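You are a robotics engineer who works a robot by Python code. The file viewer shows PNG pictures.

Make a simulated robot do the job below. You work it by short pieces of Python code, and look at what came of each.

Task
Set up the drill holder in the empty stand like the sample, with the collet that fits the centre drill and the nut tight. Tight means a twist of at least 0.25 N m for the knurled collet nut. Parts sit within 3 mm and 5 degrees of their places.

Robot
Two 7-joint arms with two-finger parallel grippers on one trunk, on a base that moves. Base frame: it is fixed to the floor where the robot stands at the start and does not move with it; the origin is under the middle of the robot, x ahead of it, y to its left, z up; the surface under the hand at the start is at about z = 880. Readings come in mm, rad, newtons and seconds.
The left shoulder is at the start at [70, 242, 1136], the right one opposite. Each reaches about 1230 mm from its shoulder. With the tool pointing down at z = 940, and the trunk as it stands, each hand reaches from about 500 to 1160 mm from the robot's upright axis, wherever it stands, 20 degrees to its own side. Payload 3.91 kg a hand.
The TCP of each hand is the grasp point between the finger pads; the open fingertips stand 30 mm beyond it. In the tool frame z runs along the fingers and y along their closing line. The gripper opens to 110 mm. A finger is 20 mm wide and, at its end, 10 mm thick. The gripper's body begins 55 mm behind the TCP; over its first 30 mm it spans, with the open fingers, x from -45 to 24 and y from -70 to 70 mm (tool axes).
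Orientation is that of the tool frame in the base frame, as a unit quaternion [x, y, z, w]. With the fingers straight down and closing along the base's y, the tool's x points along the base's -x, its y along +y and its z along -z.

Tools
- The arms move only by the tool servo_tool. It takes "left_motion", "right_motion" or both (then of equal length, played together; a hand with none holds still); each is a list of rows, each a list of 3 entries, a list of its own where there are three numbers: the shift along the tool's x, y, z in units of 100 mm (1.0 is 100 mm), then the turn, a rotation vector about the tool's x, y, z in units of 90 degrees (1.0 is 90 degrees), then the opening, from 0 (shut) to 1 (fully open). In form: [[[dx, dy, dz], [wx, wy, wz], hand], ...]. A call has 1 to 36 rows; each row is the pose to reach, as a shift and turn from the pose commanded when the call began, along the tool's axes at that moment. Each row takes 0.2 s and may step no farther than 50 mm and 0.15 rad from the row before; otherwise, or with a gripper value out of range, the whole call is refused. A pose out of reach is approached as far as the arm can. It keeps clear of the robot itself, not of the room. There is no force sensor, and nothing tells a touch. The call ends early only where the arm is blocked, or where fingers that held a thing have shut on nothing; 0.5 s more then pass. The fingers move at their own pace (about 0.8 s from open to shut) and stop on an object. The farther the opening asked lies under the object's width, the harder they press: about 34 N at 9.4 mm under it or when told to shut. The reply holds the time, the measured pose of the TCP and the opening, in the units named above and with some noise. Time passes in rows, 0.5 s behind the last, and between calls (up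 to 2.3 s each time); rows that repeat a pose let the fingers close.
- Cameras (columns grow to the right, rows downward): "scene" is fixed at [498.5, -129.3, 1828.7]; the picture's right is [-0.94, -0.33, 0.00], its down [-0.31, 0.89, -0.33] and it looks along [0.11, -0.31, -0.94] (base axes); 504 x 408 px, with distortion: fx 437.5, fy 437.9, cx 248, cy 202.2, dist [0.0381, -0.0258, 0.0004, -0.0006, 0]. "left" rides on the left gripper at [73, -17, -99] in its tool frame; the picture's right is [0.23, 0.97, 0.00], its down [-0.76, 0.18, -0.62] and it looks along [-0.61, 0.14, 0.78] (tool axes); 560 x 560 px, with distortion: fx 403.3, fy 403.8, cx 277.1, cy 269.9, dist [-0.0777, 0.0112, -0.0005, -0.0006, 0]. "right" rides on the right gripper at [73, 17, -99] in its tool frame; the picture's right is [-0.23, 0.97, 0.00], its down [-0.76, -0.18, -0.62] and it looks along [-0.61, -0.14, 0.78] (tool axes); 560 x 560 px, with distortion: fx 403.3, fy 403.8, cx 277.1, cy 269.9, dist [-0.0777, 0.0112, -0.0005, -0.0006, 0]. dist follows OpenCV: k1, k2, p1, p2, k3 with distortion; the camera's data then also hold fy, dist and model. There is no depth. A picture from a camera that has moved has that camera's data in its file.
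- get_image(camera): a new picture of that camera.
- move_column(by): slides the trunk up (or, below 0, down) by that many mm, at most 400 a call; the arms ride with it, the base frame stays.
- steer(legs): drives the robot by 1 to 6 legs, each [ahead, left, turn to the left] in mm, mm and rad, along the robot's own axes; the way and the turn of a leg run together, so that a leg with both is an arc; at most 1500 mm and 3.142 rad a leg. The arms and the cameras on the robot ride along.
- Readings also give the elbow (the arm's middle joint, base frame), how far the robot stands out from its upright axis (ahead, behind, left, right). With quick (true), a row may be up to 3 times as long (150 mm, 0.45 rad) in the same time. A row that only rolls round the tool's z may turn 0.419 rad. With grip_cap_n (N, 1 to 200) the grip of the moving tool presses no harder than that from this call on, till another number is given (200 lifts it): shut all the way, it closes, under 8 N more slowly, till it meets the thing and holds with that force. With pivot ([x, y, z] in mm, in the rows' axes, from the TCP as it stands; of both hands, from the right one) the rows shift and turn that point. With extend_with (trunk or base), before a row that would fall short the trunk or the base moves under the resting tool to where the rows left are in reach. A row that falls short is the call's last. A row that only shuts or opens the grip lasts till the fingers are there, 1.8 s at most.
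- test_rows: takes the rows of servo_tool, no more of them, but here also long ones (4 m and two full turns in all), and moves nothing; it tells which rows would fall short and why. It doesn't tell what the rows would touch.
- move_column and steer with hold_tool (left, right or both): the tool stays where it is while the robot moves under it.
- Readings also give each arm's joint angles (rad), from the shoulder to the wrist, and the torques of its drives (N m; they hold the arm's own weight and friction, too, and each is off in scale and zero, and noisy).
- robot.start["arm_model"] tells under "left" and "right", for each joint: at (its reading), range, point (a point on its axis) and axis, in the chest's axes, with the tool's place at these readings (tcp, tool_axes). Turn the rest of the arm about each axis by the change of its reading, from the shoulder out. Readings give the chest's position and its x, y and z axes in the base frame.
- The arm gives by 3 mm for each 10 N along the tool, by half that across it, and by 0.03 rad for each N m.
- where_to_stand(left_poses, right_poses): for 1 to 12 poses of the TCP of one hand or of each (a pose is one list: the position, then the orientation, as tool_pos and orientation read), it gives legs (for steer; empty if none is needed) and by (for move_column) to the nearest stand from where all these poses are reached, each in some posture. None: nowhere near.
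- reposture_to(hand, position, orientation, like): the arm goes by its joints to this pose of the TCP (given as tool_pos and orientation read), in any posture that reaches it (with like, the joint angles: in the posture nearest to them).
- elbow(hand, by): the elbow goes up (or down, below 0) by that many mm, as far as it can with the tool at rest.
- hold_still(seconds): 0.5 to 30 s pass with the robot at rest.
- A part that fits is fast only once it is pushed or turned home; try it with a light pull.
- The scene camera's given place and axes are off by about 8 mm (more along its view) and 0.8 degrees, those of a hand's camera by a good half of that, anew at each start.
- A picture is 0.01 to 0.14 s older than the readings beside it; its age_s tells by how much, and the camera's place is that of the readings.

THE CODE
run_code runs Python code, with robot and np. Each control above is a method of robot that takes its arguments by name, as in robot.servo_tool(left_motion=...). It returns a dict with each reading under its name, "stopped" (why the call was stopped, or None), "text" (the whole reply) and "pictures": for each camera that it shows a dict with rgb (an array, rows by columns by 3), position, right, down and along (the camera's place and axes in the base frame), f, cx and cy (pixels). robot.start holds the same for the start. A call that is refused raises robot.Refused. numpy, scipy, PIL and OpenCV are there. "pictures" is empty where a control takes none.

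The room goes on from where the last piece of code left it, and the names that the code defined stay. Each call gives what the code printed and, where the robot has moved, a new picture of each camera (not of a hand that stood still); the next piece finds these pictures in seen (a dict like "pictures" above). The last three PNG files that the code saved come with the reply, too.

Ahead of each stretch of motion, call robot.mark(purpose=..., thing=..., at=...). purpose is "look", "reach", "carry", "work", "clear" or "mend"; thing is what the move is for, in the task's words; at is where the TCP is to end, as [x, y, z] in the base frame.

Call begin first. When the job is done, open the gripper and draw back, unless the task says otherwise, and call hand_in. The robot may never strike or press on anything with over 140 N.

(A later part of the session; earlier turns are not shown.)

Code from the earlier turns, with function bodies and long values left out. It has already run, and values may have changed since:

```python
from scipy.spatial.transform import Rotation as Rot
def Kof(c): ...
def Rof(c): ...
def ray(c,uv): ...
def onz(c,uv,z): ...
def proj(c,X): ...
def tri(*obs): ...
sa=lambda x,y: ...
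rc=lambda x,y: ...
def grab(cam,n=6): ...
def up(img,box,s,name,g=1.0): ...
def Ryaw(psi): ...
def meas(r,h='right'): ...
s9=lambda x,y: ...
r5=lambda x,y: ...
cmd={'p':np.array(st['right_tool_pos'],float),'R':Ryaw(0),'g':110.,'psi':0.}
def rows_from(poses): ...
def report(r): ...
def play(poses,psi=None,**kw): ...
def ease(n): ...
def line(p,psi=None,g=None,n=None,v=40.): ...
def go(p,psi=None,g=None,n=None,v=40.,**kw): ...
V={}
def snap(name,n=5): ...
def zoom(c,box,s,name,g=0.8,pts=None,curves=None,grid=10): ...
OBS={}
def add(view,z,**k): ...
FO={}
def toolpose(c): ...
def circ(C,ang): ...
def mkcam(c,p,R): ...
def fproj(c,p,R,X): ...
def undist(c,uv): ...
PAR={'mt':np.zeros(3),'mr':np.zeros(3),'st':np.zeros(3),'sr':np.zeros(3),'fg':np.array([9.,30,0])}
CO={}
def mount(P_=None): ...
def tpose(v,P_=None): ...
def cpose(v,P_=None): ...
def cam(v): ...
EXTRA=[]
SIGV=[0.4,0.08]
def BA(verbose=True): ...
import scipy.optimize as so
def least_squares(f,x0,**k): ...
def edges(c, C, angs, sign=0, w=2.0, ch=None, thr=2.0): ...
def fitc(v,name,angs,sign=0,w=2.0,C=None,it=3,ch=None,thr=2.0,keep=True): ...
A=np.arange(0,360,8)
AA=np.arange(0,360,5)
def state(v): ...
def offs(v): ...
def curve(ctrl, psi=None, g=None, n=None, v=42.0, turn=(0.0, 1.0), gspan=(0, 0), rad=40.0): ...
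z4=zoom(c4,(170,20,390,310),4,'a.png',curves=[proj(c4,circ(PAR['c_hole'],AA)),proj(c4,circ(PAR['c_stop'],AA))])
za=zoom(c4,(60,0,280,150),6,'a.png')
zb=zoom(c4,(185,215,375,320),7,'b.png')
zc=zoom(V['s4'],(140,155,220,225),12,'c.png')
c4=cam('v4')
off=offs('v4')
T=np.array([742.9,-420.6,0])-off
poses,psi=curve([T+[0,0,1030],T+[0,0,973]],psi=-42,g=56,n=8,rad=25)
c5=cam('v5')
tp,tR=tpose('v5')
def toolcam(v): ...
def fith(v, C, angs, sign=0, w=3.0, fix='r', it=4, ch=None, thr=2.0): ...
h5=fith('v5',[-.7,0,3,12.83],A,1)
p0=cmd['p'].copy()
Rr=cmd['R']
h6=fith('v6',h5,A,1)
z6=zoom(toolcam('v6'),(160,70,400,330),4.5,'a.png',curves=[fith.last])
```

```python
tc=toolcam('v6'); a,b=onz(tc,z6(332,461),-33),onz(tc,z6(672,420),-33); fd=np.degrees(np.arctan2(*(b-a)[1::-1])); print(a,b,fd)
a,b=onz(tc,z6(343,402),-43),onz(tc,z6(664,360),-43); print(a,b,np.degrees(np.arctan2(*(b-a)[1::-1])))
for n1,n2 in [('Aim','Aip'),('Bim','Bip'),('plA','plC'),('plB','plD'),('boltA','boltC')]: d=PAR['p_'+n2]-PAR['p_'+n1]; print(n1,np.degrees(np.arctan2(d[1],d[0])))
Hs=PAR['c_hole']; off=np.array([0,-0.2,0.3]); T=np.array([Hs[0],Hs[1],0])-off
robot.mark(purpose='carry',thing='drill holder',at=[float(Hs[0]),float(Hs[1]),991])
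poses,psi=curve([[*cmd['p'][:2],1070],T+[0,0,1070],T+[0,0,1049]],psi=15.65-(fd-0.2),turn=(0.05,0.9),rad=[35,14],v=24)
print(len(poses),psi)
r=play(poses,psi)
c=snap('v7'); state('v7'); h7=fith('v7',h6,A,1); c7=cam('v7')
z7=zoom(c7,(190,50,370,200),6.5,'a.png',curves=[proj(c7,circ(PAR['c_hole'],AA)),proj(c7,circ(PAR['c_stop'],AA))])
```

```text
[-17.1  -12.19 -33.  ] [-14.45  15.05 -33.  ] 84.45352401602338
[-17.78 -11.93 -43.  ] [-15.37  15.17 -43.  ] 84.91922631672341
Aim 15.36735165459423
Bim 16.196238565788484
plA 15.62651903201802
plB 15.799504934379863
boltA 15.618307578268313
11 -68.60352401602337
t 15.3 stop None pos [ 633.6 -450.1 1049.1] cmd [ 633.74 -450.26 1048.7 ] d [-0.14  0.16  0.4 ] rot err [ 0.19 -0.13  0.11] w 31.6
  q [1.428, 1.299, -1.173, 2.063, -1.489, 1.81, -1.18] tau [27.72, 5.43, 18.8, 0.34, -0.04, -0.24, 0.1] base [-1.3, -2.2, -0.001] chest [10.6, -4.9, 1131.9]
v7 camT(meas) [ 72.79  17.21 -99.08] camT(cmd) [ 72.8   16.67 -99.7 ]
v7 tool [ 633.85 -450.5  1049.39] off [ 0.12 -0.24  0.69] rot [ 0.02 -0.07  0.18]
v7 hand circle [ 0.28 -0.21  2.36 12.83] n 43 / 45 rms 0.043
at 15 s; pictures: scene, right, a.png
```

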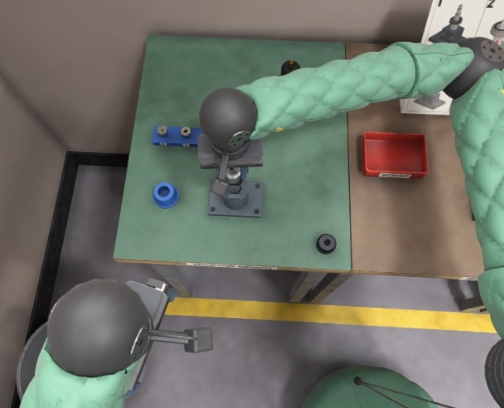

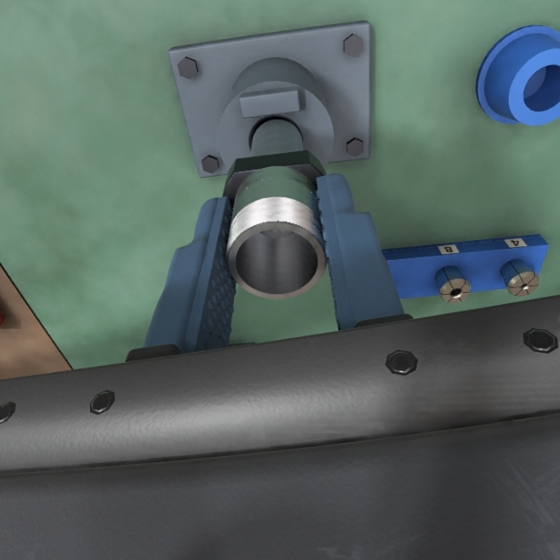

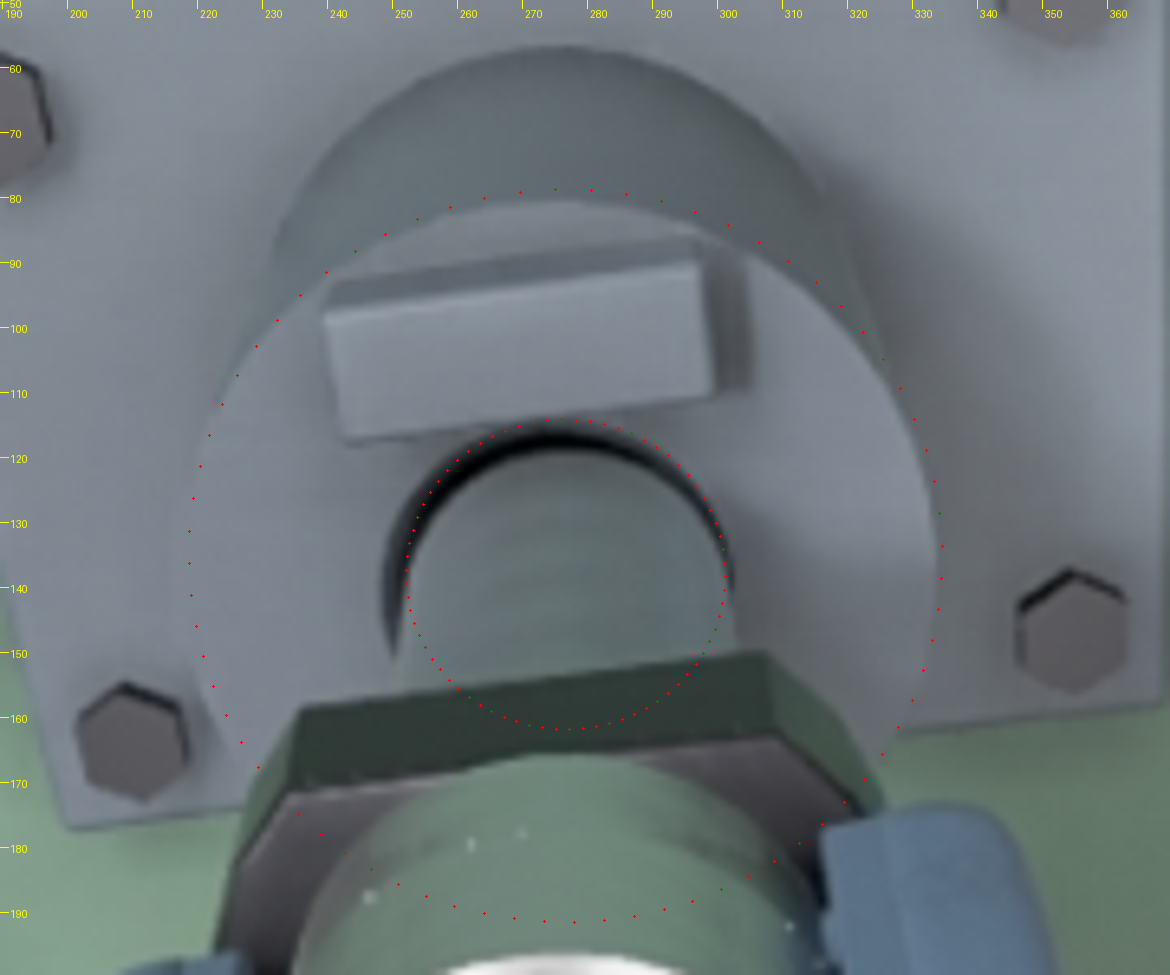

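```python
SIGV[:]=[0.7,0.1]
add('v7',z7,Bom=(322,313),Bop=(700,261),Bip=(715,394),Bim=(343,441),boltA=(130,747),boltC=(1073,637),plA=(66,831),plC=(1166,706))
fitc('v7','stop',list(range(20,65,4))+list(range(85,135,4)),-1,C=np.array(PAR['c_stop'])+[0,-1,0,0],thr=1)
za=zoom(c7,(420,220,560,310),8,'a.png'); zb=zoom(c7,(160,10,380,90),6,'b.png')
fitc('v7','cuptop',np.arange(100,200,5),-1,C=PAR['c_cuptop'],w=3,thr=1)
AN=np.arange(193-80,193+81,6)
s7=fith('v7',[-1,0,-94.5,12.4],AN,-1,fix='z')
s5=fith('v5',[-1,0,-94.5,12.4],np.arange(193-65,193+66,5),-1,fix='z',thr=.5)
zoom(toolcam('v7'),(235,100,320,170),12,'c.png',curves=[proj(toolcam('v7'),circ(s7,AA))])
```

```text
v7 stop [ 633.14 -451.63  947.71   30.22] n 25 / 25 rms 0.05
v7 cuptop [ 788.33 -407.88  907.55   22.28] n 19 / 20 rms 0.042
v7 hand circle [ -0.36  -0.05 -94.5   12.75] n 25 / 27 rms 0.054
v5 hand circle [  3.57   0.18 -94.5   14.06] n 14 / 27 rms 0.115
at 15 s; pictures: a.png, b.png, c.png
```

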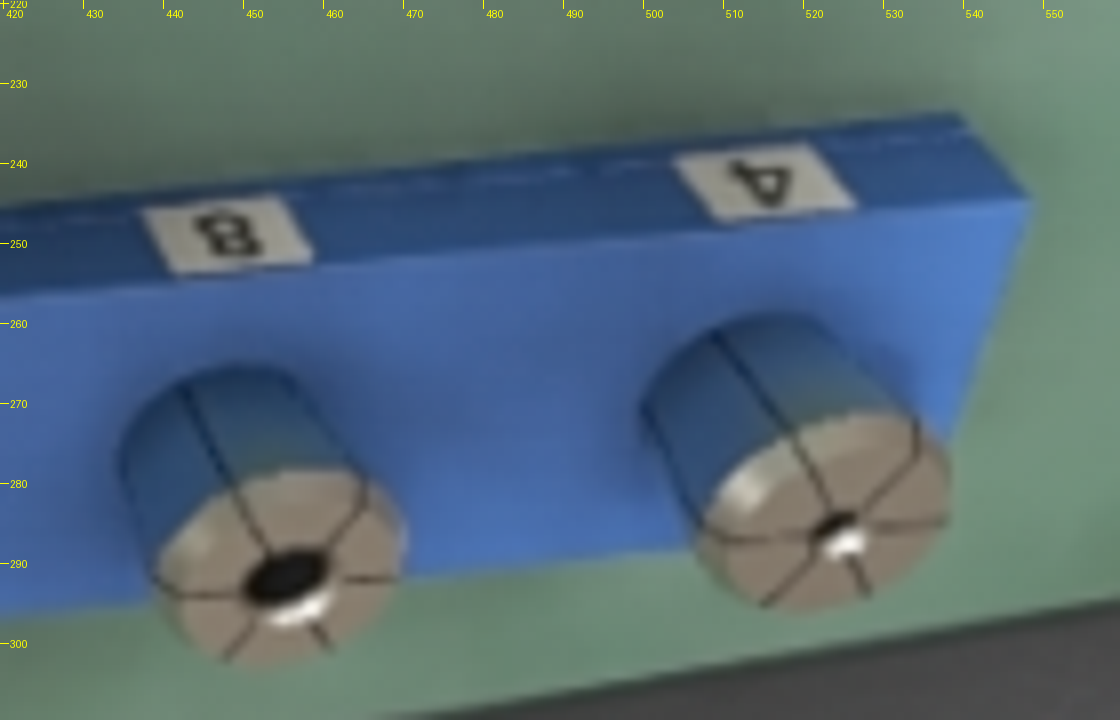

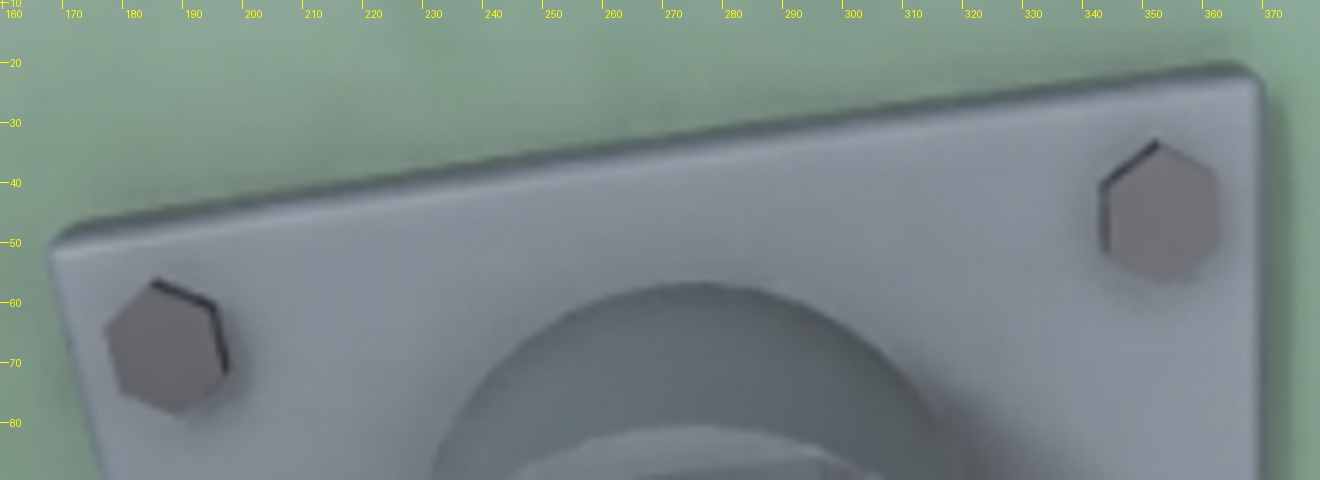

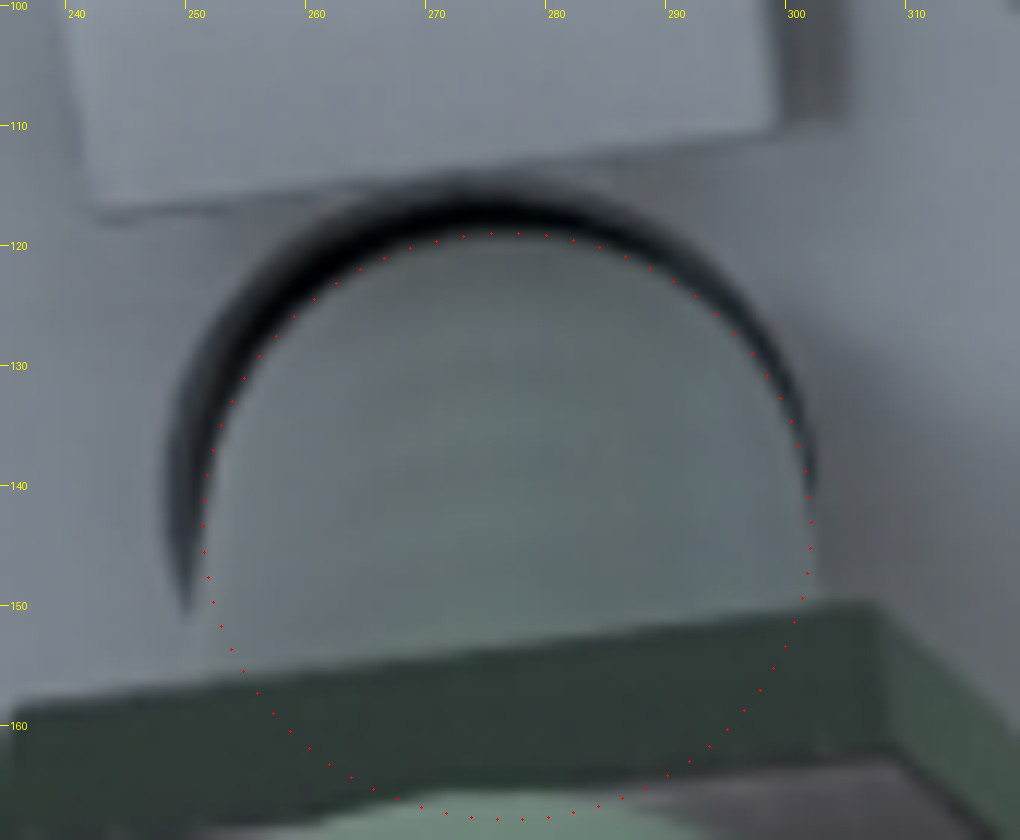

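```python
add('v7',za,lab8=(228,236),lab4=(766,183),rk3=(1034,196),col8=(286,588),col4=(840,533)); add('v7',zb,boltB=(165,351),boltD=(1164,215),plB=(48,248),plD=(1265,76))
BA(1)
FL=np.diag([-1.,1,-1])
def w2h(v,X): p,R=tpose(v); return FL@R.T@(np.array(X[:3],float)-p)
def h2w(v,X): p,R=tpose(v); return p+R@FL@np.array(X[:3],float)
print(PAR['e_v7'],w2h('v7',PAR['c_stop']),h2w('v7',[-1.1,-.2,-95]),h2w('v7',[0,-.25,2.8]),PAR['p_col8'])
tc=toolcam('v7'); a,b=onz(tc,z7(287,793),-33),onz(tc,z7(777,734),-33); print(np.degrees(np.arctan2(*(b-a)[1::-1])))
a,b=onz(tc,z7(301,706),-43),onz(tc,z7(768,650),-43); print(np.degrees(np.arctan2(*(b-a)[1::-1])))
d=w2h('v7',PAR['p_plC'])-w2h('v7',PAR['p_plA'])+w2h('v7',PAR['p_plD'])-w2h('v7',PAR['p_plB']); print(np.degrees(np.arctan2(d[1],d[0])))
```

```text
mt [ 1.85  0.67 -3.29] +- [0.45 0.29 1.08]
mr [ 0.21 -0.13 -0.22] +- [0.09 0.1  0.1 ]
st [-3.3  -5.57 -5.07] +- [3.25 3.28 3.37]
sr [-0.35 -0.16 -0.75] +- [0.22 0.2  0.15]
fg [ 9.75 30.32  0.77] +- [0.16 0.93 0.18]
c_cupbase [ 787.37 -407.16  882.47   26.01] +- [0.66 0.47 1.5  0.13]
c_cuptop [ 787.59 -407.25  907.88   22.08] +- [0.66 0.44 1.4  0.19]
c_h_in0 [ 787.43 -407.29  980.37   12.78] +- [0.73 0.42 1.42 0.08]
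c_h_out0 [ 787.43 -407.32  980.38   14.99] +- [0.73 0.42 1.43 0.12]
c_hole [ 633.52 -450.68  946.63   12.78] +- [0.43 0.42 1.26 0.05]
c_stop [ 633.51 -450.67  947.84   30.  ] +- [0.43 0.42 1.26 0.1 ]
cost 60.419501007253444 big {('v1', 1, -1): [0.7, -1.4], ('v0', -1, -1): [-0.2, 1.2], ('v2', -1, -1): [-0.2, 1.2]}
[ 0.53  0.35 -1.    0.04  0.02 -0.07] [   0.23   -1.13 -100.54] [ 633.88 -449.1   953.39] [ 634.15 -450.25 1051.19] [ 794.49 -561.5   915.72]
84.49081900552076
84.32000770600465
84.31506004872253
at 15 s; pictures: none, as the robot has not moved
```

```python
robot.mark(purpose='carry',thing='drill holder',at=[633.5,-450.7,991])
p0=cmd['p']+[-0.5,-0.7,0]; Rr=Rot.from_rotvec([-0.45,-0.1,0],degrees=True)*cmd['R']
r=play([(p0+[0,0,-d],Rr,0) for d in (1.5,4,8,12,16)])
c=snap('v8',3); o,e=state('v8'); h8=fith('v8',h7,A,1)
if o[2]<3 and abs(h8[2]-h7[2])<1.2:
    r=play([(p0+[0,0,-d],Rr,0) for d in (22,32,42,48,52,56,58.5)])
    c=snap('v9'); o,e=state('v9'); h9=fith('v9',h7,A,1)
z9=zoom(c,(170,80,390,310),5,'a.png')
```

```text
t 16.7 stop None pos [ 634.4 -450.  1033.3] cmd [ 633.24 -450.96 1032.7 ] d [1.16 0.96 0.6 ] rot err [ 0.16 -0.12  0.11] w 31.6
  q [1.433, 1.307, -1.213, 2.07, -1.508, 1.782, -1.183] tau [28.29, 4.89, 18.9, 0.65, -0.13, 0.0, 0.1] base [-1.3, -2.2, -0.001] chest [10.2, -5.0, 1131.6]
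v8 camT(meas) [ 72.74  15.63 -98.02] camT(cmd) [ 73.05  16.63 -98.8 ]
v8 tool [ 633.18 -450.79 1032.35] off [-0.05  0.17 -0.35] rot [ 0.14 -0.11  0.09]
v8 hand circle [ 0.36 -0.17  2.32 12.83] n 44 / 45 rms 0.051
t 18.5 stop None pos [ 632.6 -449.9  993.7] cmd [ 633.24 -450.96  990.2 ] d [-0.64  1.06  3.5 ] rot err [-0.06 -0.24  0.05] w 31.6
  q [1.379, 1.316, -1.234, 2.082, -1.555, 1.726, -1.189] tau [22.37, 8.46, 15.08, 1.21, -0.32, 0.09, 0.07] base [-1.3, -2.2, -0.001] chest [8.4, -4.4, 1133.2]
v9 camT(meas) [ 71.89  17.49 -99.92] camT(cmd) [  73.35   16.87 -103.31]
v9 tool [ 633.22 -450.83  994.68] off [-0.02  0.13  4.48] rot [-0.12 -0.09  0.07]
v9 hand circle [ 0.41 -0.18  2.27 12.83] n 44 / 45 rms 0.042
at 19 s; pictures: scene, right, a.png
```

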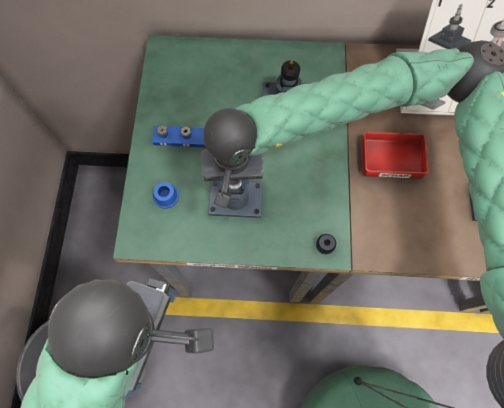

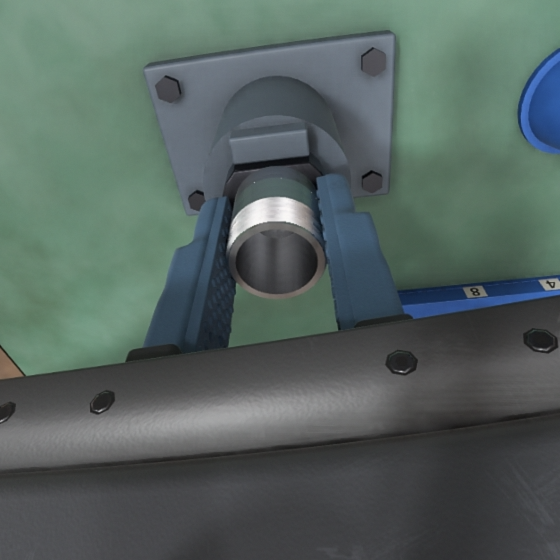

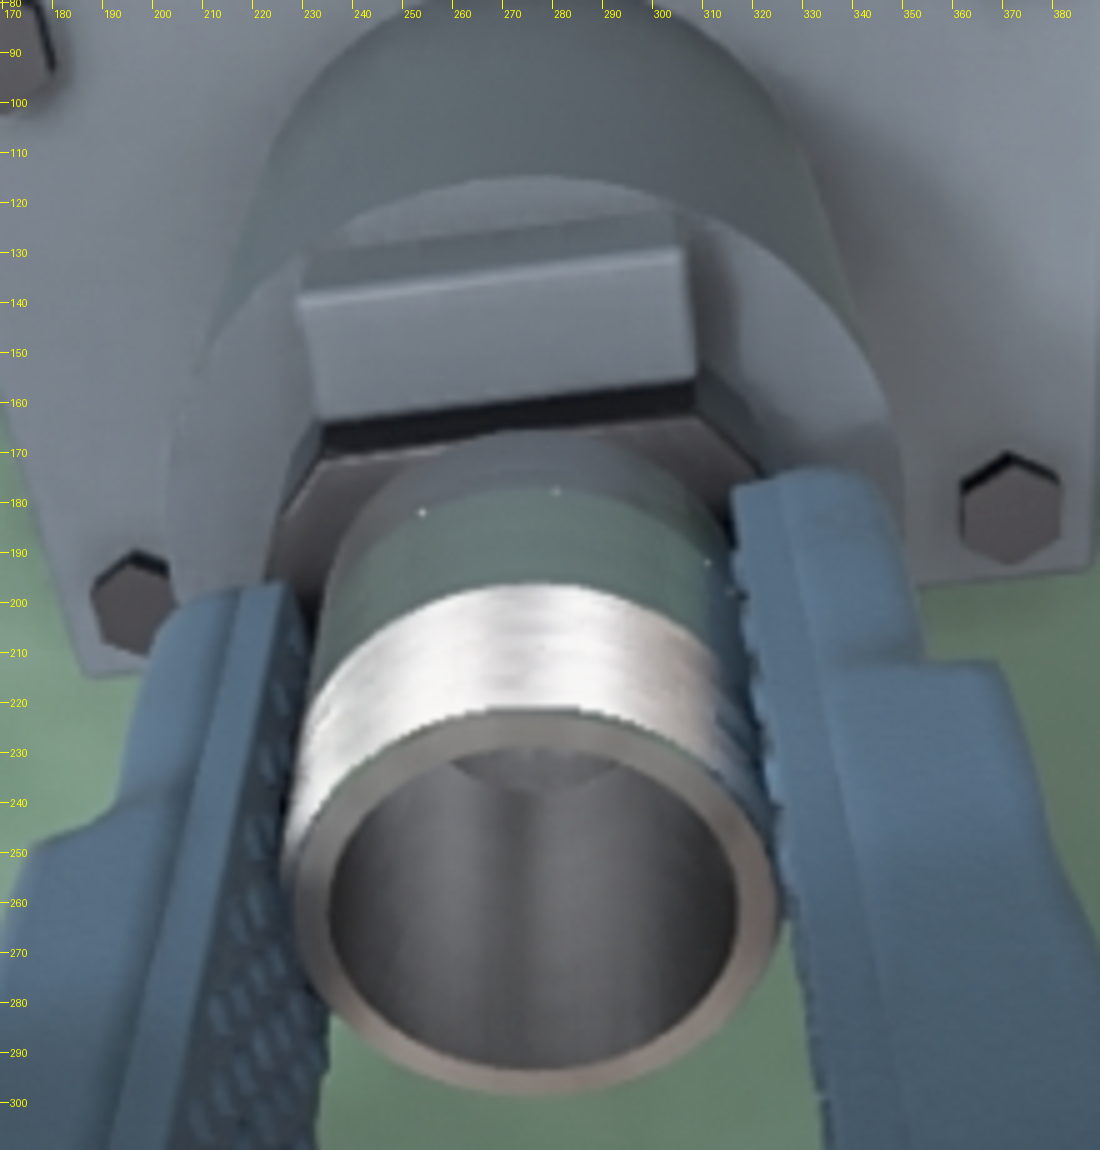

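```python
add('v9',z9,Bom=(297,295),Bop=(683,247),Bip=(697,376),Bim=(321,423),boltC=(1012,514),plC=(1096,570),plA=(84,680))
OBS[('v9','lab8')]=(475.3,292.2)
fitc('v9','stop',list(range(40,65,4))+list(range(88,125,4)),-1,C=np.array(PAR['c_stop']),thr=1,w=3)
BA(False); print(PAR['e_v9'],tpose('v9')[0],'top',h2w('v9',h9),'stand top',PAR['c_stop'],'lug',PAR['p_Bip'])
C8=PAR['p_col8']
fitc('v7','c8top',np.arange(-130,40,8),-1,C=[C8[0],C8[1],916,11],ch=[1,0,-1],w=3)
fitc('v3','c8top',np.arange(-150,10,8),-1,C=[C8[0],C8[1],916,11],ch=[1,-1,0],w=3)
fitc('v7','c8ring',np.arange(60,210,8),-1,C=[C8[0],C8[1],912.5,12.5],ch=[1,0,0],w=3)
fitc('v3','c8ring',np.arange(40,190,8),-1,C=[C8[0],C8[1],912.5,12.5],ch=[1,0,0],w=3)
fitc('v2','c8ring',np.arange(40,190,8),-1,C=[C8[0],C8[1],912.5,12.5],ch=[1,0,0],w=3)
for v,box,n in (('v7',(425,255,485,310),'a.png'),('v3',(0,235,70,305),'b.png')):
    zoom(cam(v),box,14,n,curves=[proj(cam(v),circ([C8[0],C8[1],z,r_],AA)) for z,r_ in [(916,11),(912.5,12.5),(893,10.3)]])
print(PAR['p_rk2'],PAR['p_rk2b'],PAR['p_dtip'])
```

```text
v9 stop [ 633.21 -451.35  947.84   30.24] n 17 / 17 rms 0.049
cost 70.87940005209845 big {('v1', 'Bip'): [-0.5, 0.7], ('v1', 1, -1): [0.7, -1.4], ('v0', -1, -1): [-0.2, 1.2], ('v2', -1, -1): [-0.2, 1.1]}
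[ 0.32 -0.15 -1.47  0.03  0.02 -0.02] [ 633.54 -450.99  993.2 ] top [ 633.51 -451.41  995.47] stand top [ 633.39 -450.55  948.46   29.96] lug [ 642.07 -430.39  956.92]
v7 c8top [ 794.22 -560.99  916.     11.03] n 22 / 22 rms 0.173
v3 c8top [ 794.18 -561.53  916.     10.77] n 20 / 20 rms 0.06
v7 c8ring [ 794.64 -561.41  912.5    12.33] n 18 / 19 rms 0.152
v3 c8ring [ 794.46 -561.91  912.5    12.58] n 19 / 19 rms 0.106
v2 c8ring [ 794.16 -561.79  912.5    12.52] n 19 / 19 rms 0.115
[ 720.82 -558.68  894.14] [ 720.82 -558.66  879.14] [ 746.14 -574.75  942.9 ]
at 19 s; pictures: a.png, b.png
```

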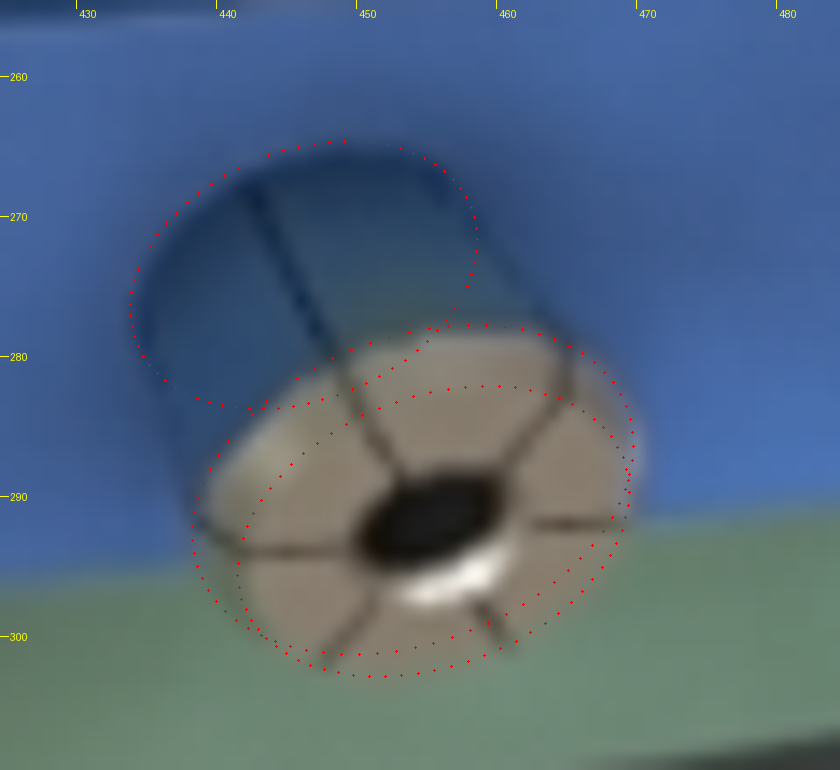

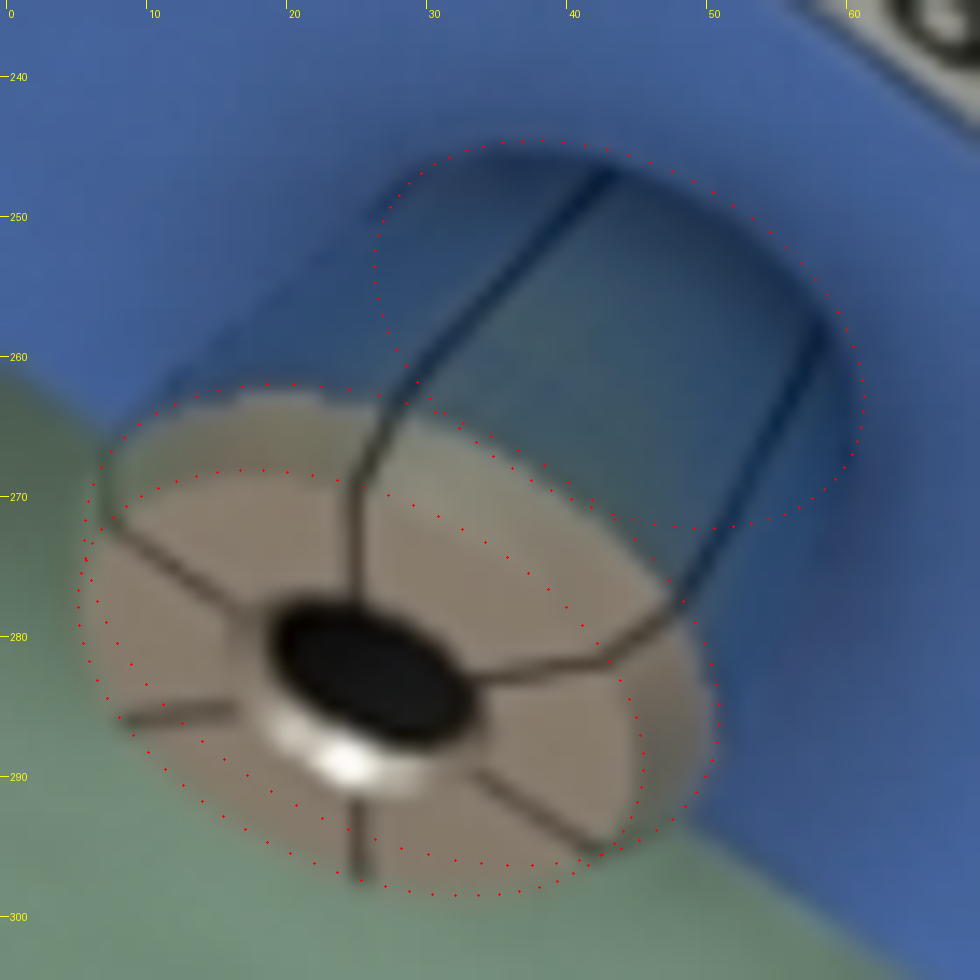

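```python
robot.mark(purpose='clear',thing='drill holder',at=[633.5,-450.7,1045])
r=play([(cmd['p']+[0,0,2.5],cmd['R'],48)]*3)
robot.mark(purpose='reach',thing='collet that fits the centre drill (8 mm)',at=[794.3,-561.5,939])
T=np.array([794.3,-561.5,0])-[0.2,-0.2,0]
poses,psi=curve([[*cmd['p'][:2],1062],T+[0,0,1010],T+[0,0,956]],psi=-45,g=44,gspan=(0.3,0),turn=(0.2,0.9),rad=[28,35],v=42)
print(np.array([p[0] for p in poses]))
if r['right_gripper_width']>44:
    r=play(poses,psi)
    c=snap('v10'); state('v10')
    z10=zoom(cam('v10'),(170,90,390,290),5.5,'a.png',curves=[proj(cam('v10'),circ([C8[0],C8[1],z,r_],AA)) for z,r_ in [(916,11),(912.5,12.5)]])
```

```text
t 19.3 stop None pos [ 633.  -450.5  993.4] cmd [ 633.24 -450.96  992.7 ] d [-0.24  0.46  0.7 ] rot err [-0.06 -0.24 -0.05] w 47.6
  q [1.379, 1.318, -1.232, 2.082, -1.555, 1.726, -1.189] tau [25.54, 6.9, 17.01, 1.31, -0.11, -0.2, 0.12] base [-1.3, -2.2, -0.001] chest [8.7, -4.8, 1133.0]
[[ 633.24 -450.96 1002.13]
 [ 633.24 -450.96 1030.43]
 [ 649.09 -461.84 1056.16]
 [ 679.27 -482.54 1047.12]
 [ 709.33 -503.16 1037.4 ]
 [ 739.4  -523.78 1027.68]
 [ 769.43 -544.38 1017.82]
 [ 791.65 -559.62  993.4 ]
 [ 794.1  -561.3   965.43]
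 [ 794.1  -561.3   956.  ]]
t 21.8 stop None pos [ 793.8 -561.5  956.9] cmd [ 794.1 -561.3  956. ] d [-0.3 -0.2  0.9] rot err [-0.15 -0.06 -0.03] w 43.8
  q [1.37, 1.161, -1.253, 1.599, -1.656, 1.695, -1.936] tau [33.45, 6.45, 18.63, 3.46, 0.1, -0.16, 0.08] base [-1.3, -2.2, -0.001] chest [10.1, -5.6, 1131.7]
v10 camT(meas) [ 71.73  18.24 -99.21] camT(cmd) [ 72.05  18.03 -99.9 ]
v10 tool [ 795.54 -561.63  957.17] off [ 1.44 -0.33  1.17] rot [-0.18 -0.1  -0.12]
at 22 s; pictures: scene, right, a.png
```

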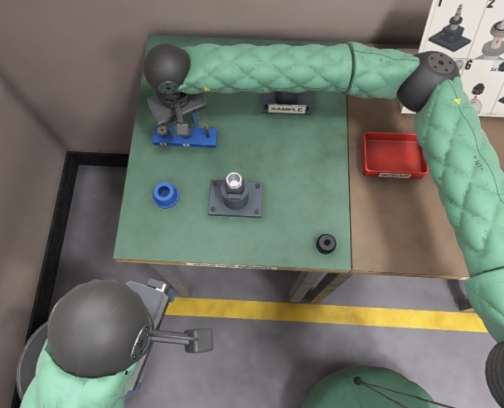

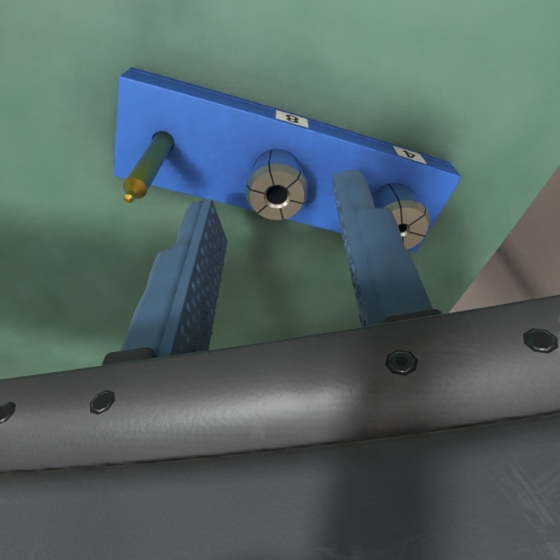

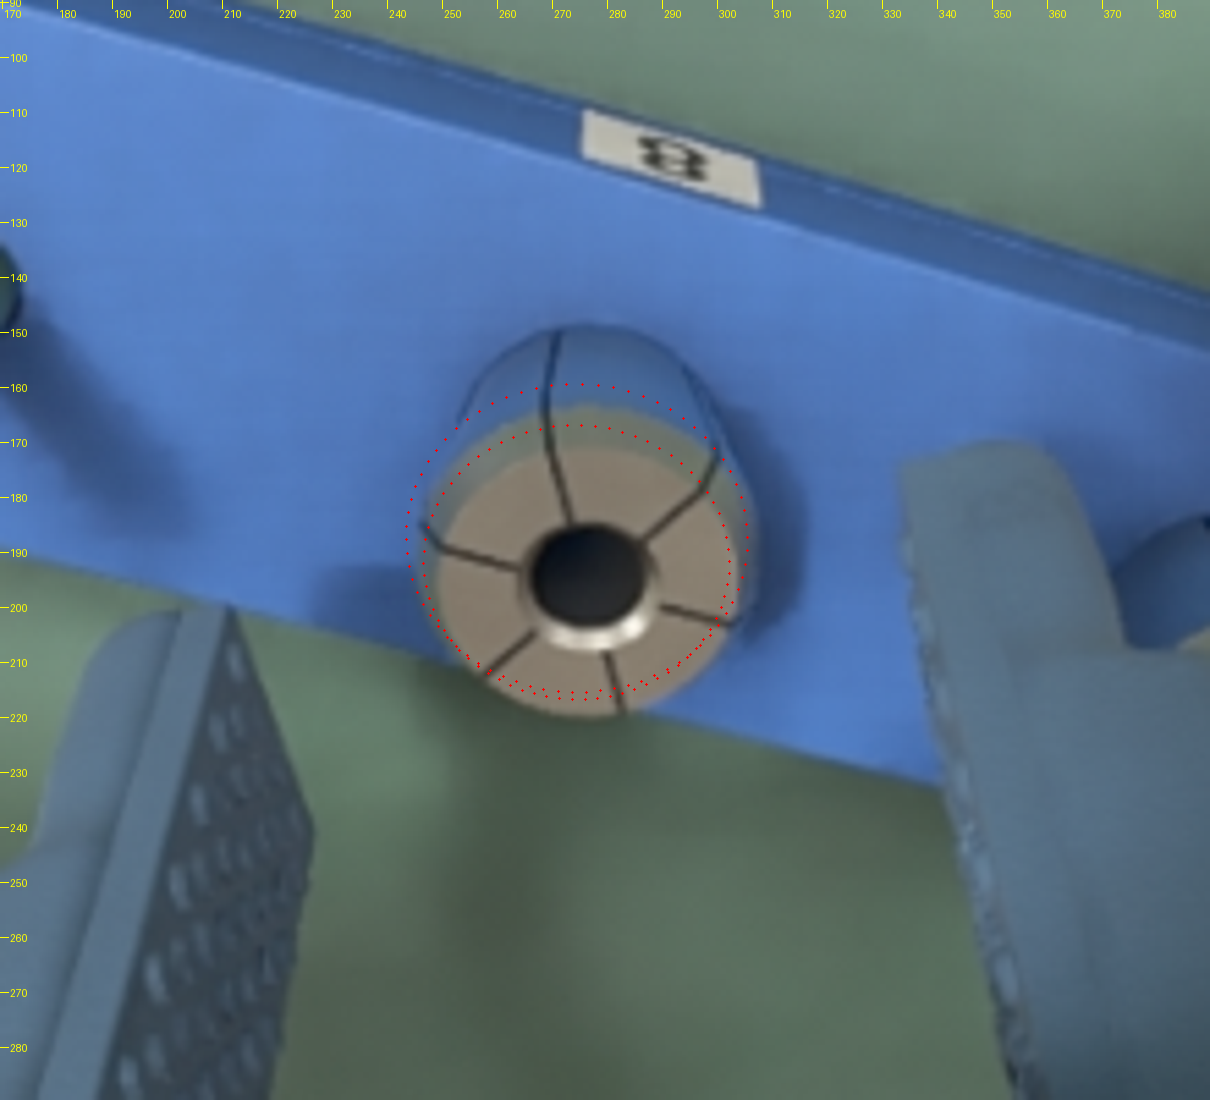

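```python
add('v10',z10,lab8=(671,158),col8=(588,585)); FO[('v10',1,1)]=z10(896,463); FO[('v10',-1,1)]=z10(231,605); FO[('v10',-1,-1)]=z10(316,828)
X=onz(cam('v10'),z10(588,585),916)
fitc('v10','c8top',np.arange(0,360,8),-1,C=[X[0],X[1],916,10.8],ch=[1,-.6,0],w=2,thr=.7)
fitc('v10','c8ring',np.arange(75,220,8),-1,C=[X[0],X[1],912.5,12.4],ch=[1,0,-1],w=3)
za=zoom(cam('v10'),(100,55,200,215),7,'a.png'); zb=zoom(cam('v10'),(370,135,470,260),8,'b.png')
V['s10']=grab('scene',6); zoom(V['s10'],(200,160,270,225),12,'c.png')
```

```text
v10 c8top [ 795.55 -562.09  916.     10.93] n 45 / 45 rms 0.056
v10 c8ring [ 795.62 -562.21  912.5    12.57] n 19 / 19 rms 0.069
at 22 s; pictures: a.png, b.png, c.png
```

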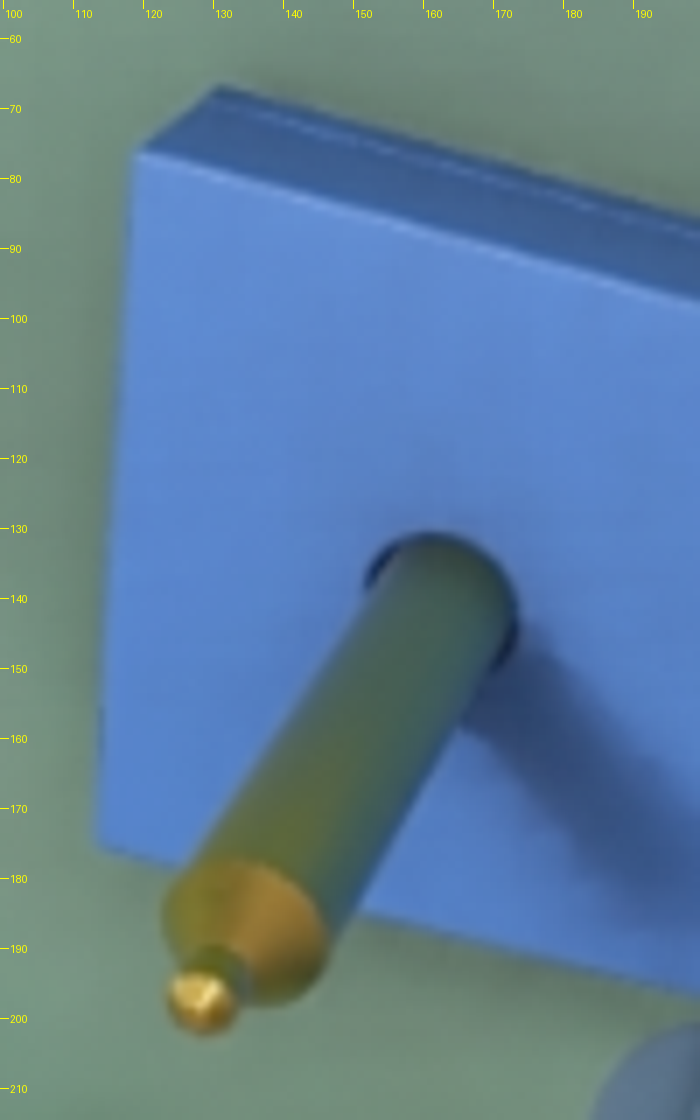

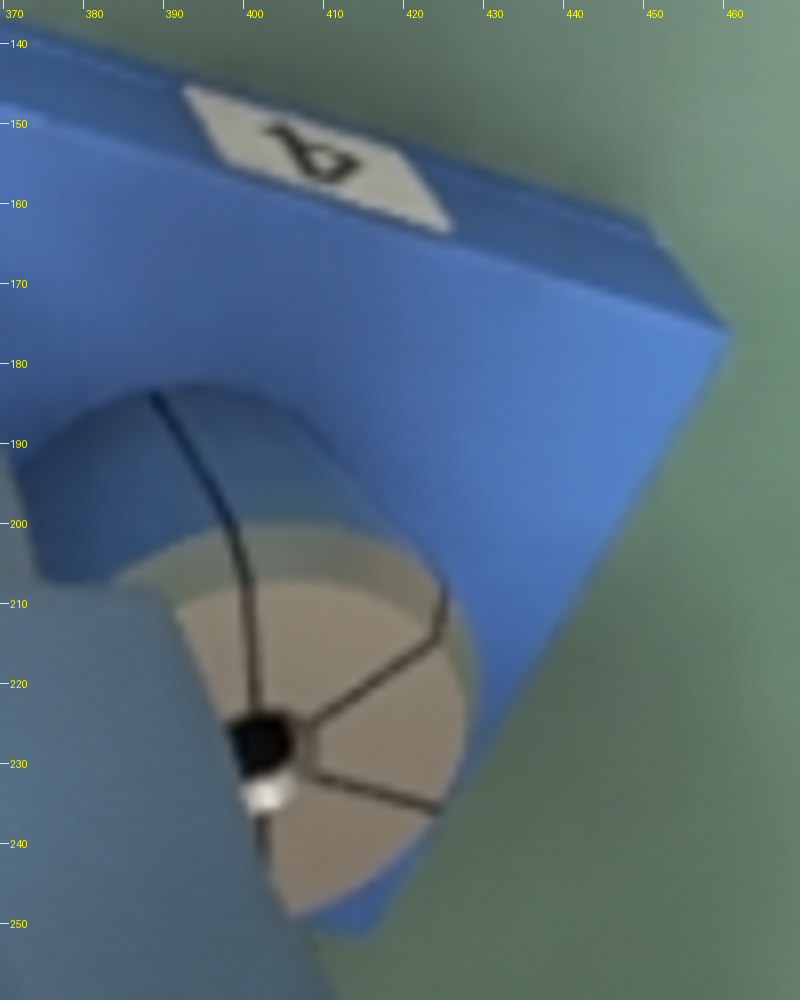

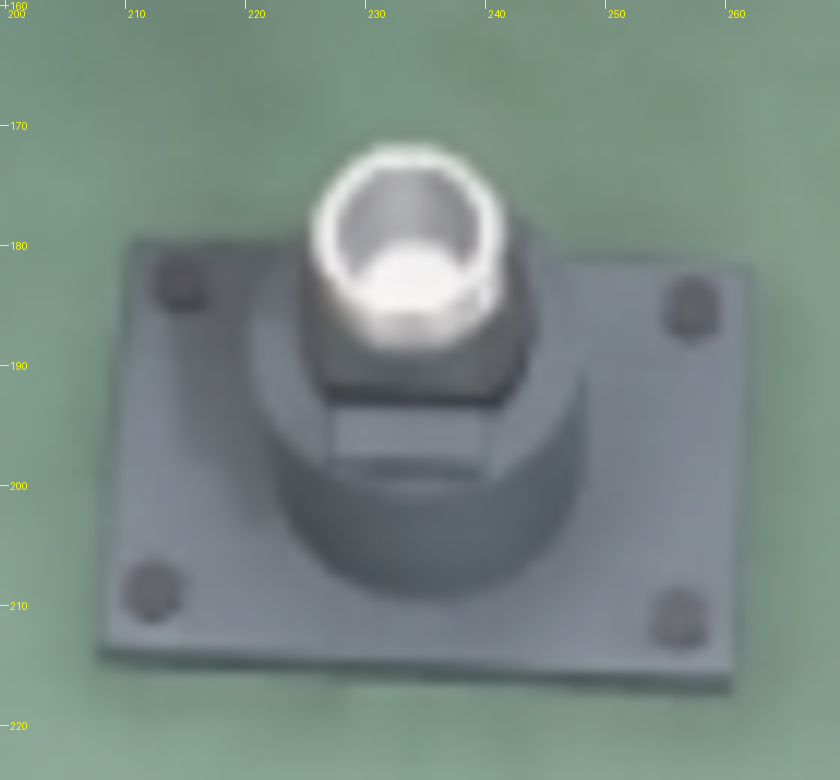

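```python
add('v10',za,rk2=(135,150),rk2b=(219,85),rk1=(93,846),dtip=(200,1008)); add('v10',zb,lab4=(317,158),rk3=(737,334),col4=(258,756))
EXTRA.append(lambda Q:(Q['c_c8top'][:2]-Q['c_c8ring'][:2])/0.1)
BA(1); print(PAR['e_v10'],tpose('v10')[0],w2h('v10',PAR['c_c8top']),w2h('v10',PAR['c_c8ring']),PAR['p_dtip'])
c10=cam('v10');D=PAR['p_dtip']
fitc('v10','tmp',np.arange(30,260,8),1,C=[*PAR['c_c8top'][:2],915,4.1],keep=False)
fitc('v10','tmp',np.arange(0,360,10),-1,C=[D[0],D[1],934,4],keep=False,ch=[1,-.5,0]); e1=fitc.last
zoom(c10,(110,120,180,210),12,'a.png',curves=[e1]+[proj(c10,circ([D[0],D[1],894,4],np.arange(0,360,10)))])
c4=cam('v4'); z=lambda x,y:(280+(x+.5)/8-.5,75+(y+.5)/8-.5)
for zz in (944,946,948,950): print(976-zz,[np.linalg.norm(onz(c4,z(*u),zz)[:2]-onz(c4,(336.6,156.6),976)[:2]).round(2) for u in [(300,578),(345,622),(408,639),(490,608),(539,505)]])
```

```text
mt [ 1.89  0.78 -3.24] +- [0.4  0.24 1.05]
mr [ 0.25 -0.16 -0.22] +- [0.08 0.09 0.09]
st [-3.34 -5.31 -5.33] +- [3.19 3.23 3.28]
sr [-0.38 -0.17 -0.75] +- [0.21 0.2  0.14]
fg [ 9.71 30.31  0.76] +- [0.14 0.93 0.16]
c_c8ring [ 794.4  -561.17  913.41   12.48] +- [0.52 0.55 1.25 0.09]
c_c8top [ 794.4  -561.18  916.47   10.84] +- [0.52 0.55 1.26 0.06]
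c_cupbase [ 787.49 -407.34  882.89   26.  ] +- [0.55 0.41 1.4  0.12]
c_cuptop [ 787.68 -407.4   908.3    22.06] +- [0.56 0.4  1.3  0.18]
c_h_in0 [ 787.5  -407.37  980.76   12.77] +- [0.65 0.39 1.35 0.08]
c_h_out0 [ 787.5  -407.4   980.78   14.98] +- [0.65 0.39 1.35 0.11]
c_hole [ 633.63 -450.75  947.17   12.77] +- [0.35 0.37 1.18 0.05]
c_stop [ 633.61 -450.74  948.31   29.99] +- [0.35 0.37 1.18 0.09]
cost 87.35187428626284 big {('v1', 'Bip'): [-0.5, 0.7], ('v1', 1, -1): [0.6, -1.5], ('v0', -1, -1): [-0.2, 1.0], ('v2', -1, -1): [-0.2, 1.0], ('v10', -1, -1): [-0.1, 1.1]}
[-0.84  0.42 -0.6  -0.01  0.04 -0.01] [ 794.7  -561.21  956.56] [ -0.35  -0.12 -40.09] [ -0.37  -0.11 -43.15] [ 746.31 -574.91  943.22]
v10 tmp [ 794.6  -561.11  915.      4.5 ] n 27 / 29 rms 0.186
v10 tmp [ 746.06 -575.64  934.      3.59] n 24 / 36 rms 0.135
32 [np.float64(10.44), np.float64(11.39), np.float64(12.09), np.float64(11.9), np.float64(10.22)]
30 [np.float64(10.07), np.float64(10.71), np.float64(11.24), np.float64(11.06), np.float64(9.8)]
28 [np.float64(9.76), np.float64(10.06), np.float64(10.4), np.float64(10.23), np.float64(9.43)]
26 [np.float64(9.5), np.float64(9.45), np.float64(9.56), np.float64(9.41), np.float64(9.12)]
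at 22 s; pictures: a.png
```

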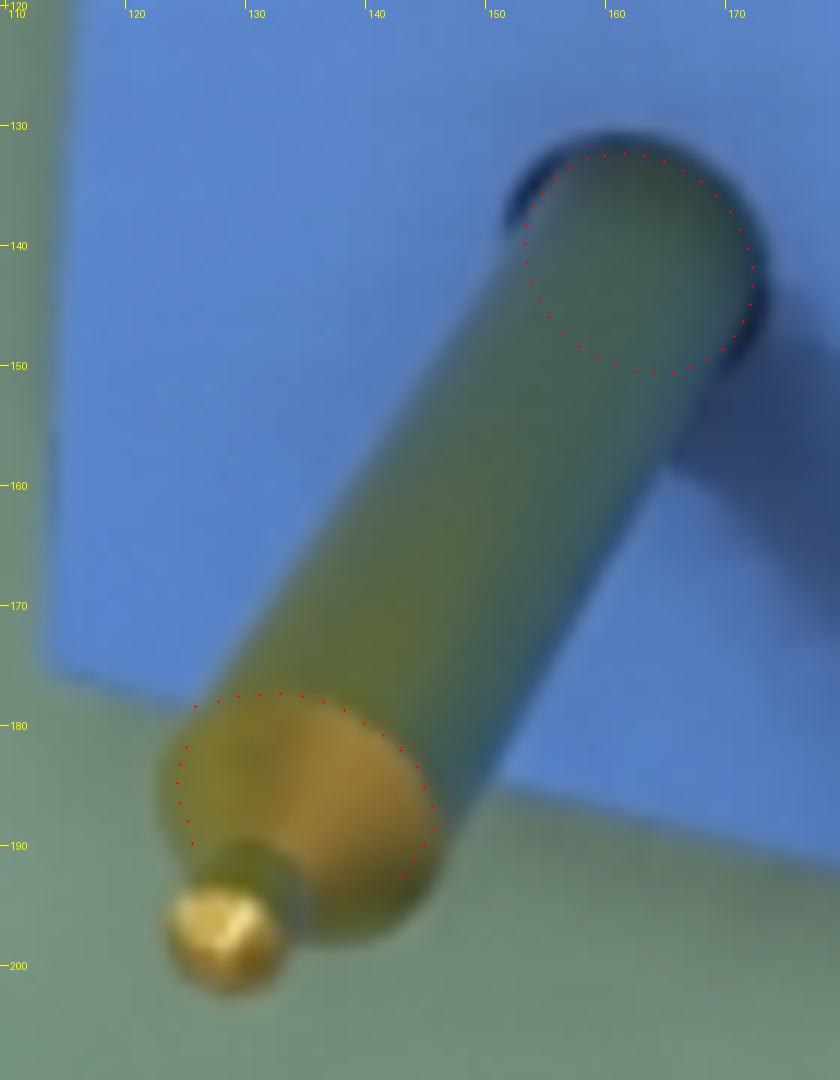

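```python
robot.mark(purpose='reach',thing='collet that fits the centre drill (8 mm)',at=[794.4,-561.2,939.6])
poses,psi=line(cmd['p']+[-0.3,0,-17.0],n=3)
poses+= [(poses[-1][0],poses[-1][1],0)]*2
r=play(poses,psi)
c=snap('v11'); state('v11')
k11=fith('v11',[0,0,-23.2,10.84],A,-1,ch=[1,-.6,0],thr=.7)
z11=zoom(toolcam('v11'),(200,130,360,280),7,'a.png',curves=[fith.last])
```

```text
t 23.6 stop None pos [ 793.  -560.3  939.8] cmd [ 793.8 -561.3  939. ] d [-0.8  1.   0.8] rot err [-0.15 -0.06 -0.03] w 24.0
  q [1.349, 1.162, -1.258, 1.6, -1.665, 1.674, -1.934] tau [33.86, 7.13, 18.14, 4.03, 0.46, -0.06, 0.15] base [-1.3, -2.2, -0.001] chest [10.0, -6.0, 1131.7]
v11 camT(meas) [ 71.17  17.25 -99.2 ] camT(cmd) [ 72.69  17.54 -99.8 ]
v11 tool [ 794.51 -561.32  939.97] off [ 0.71 -0.02  0.97] rot [-0.07 -0.13 -0.09]
v11 hand circle [  0.12  -0.08 -23.59  10.84] n 41 / 45 rms 0.054
at 24 s; pictures: scene, right, a.png
```

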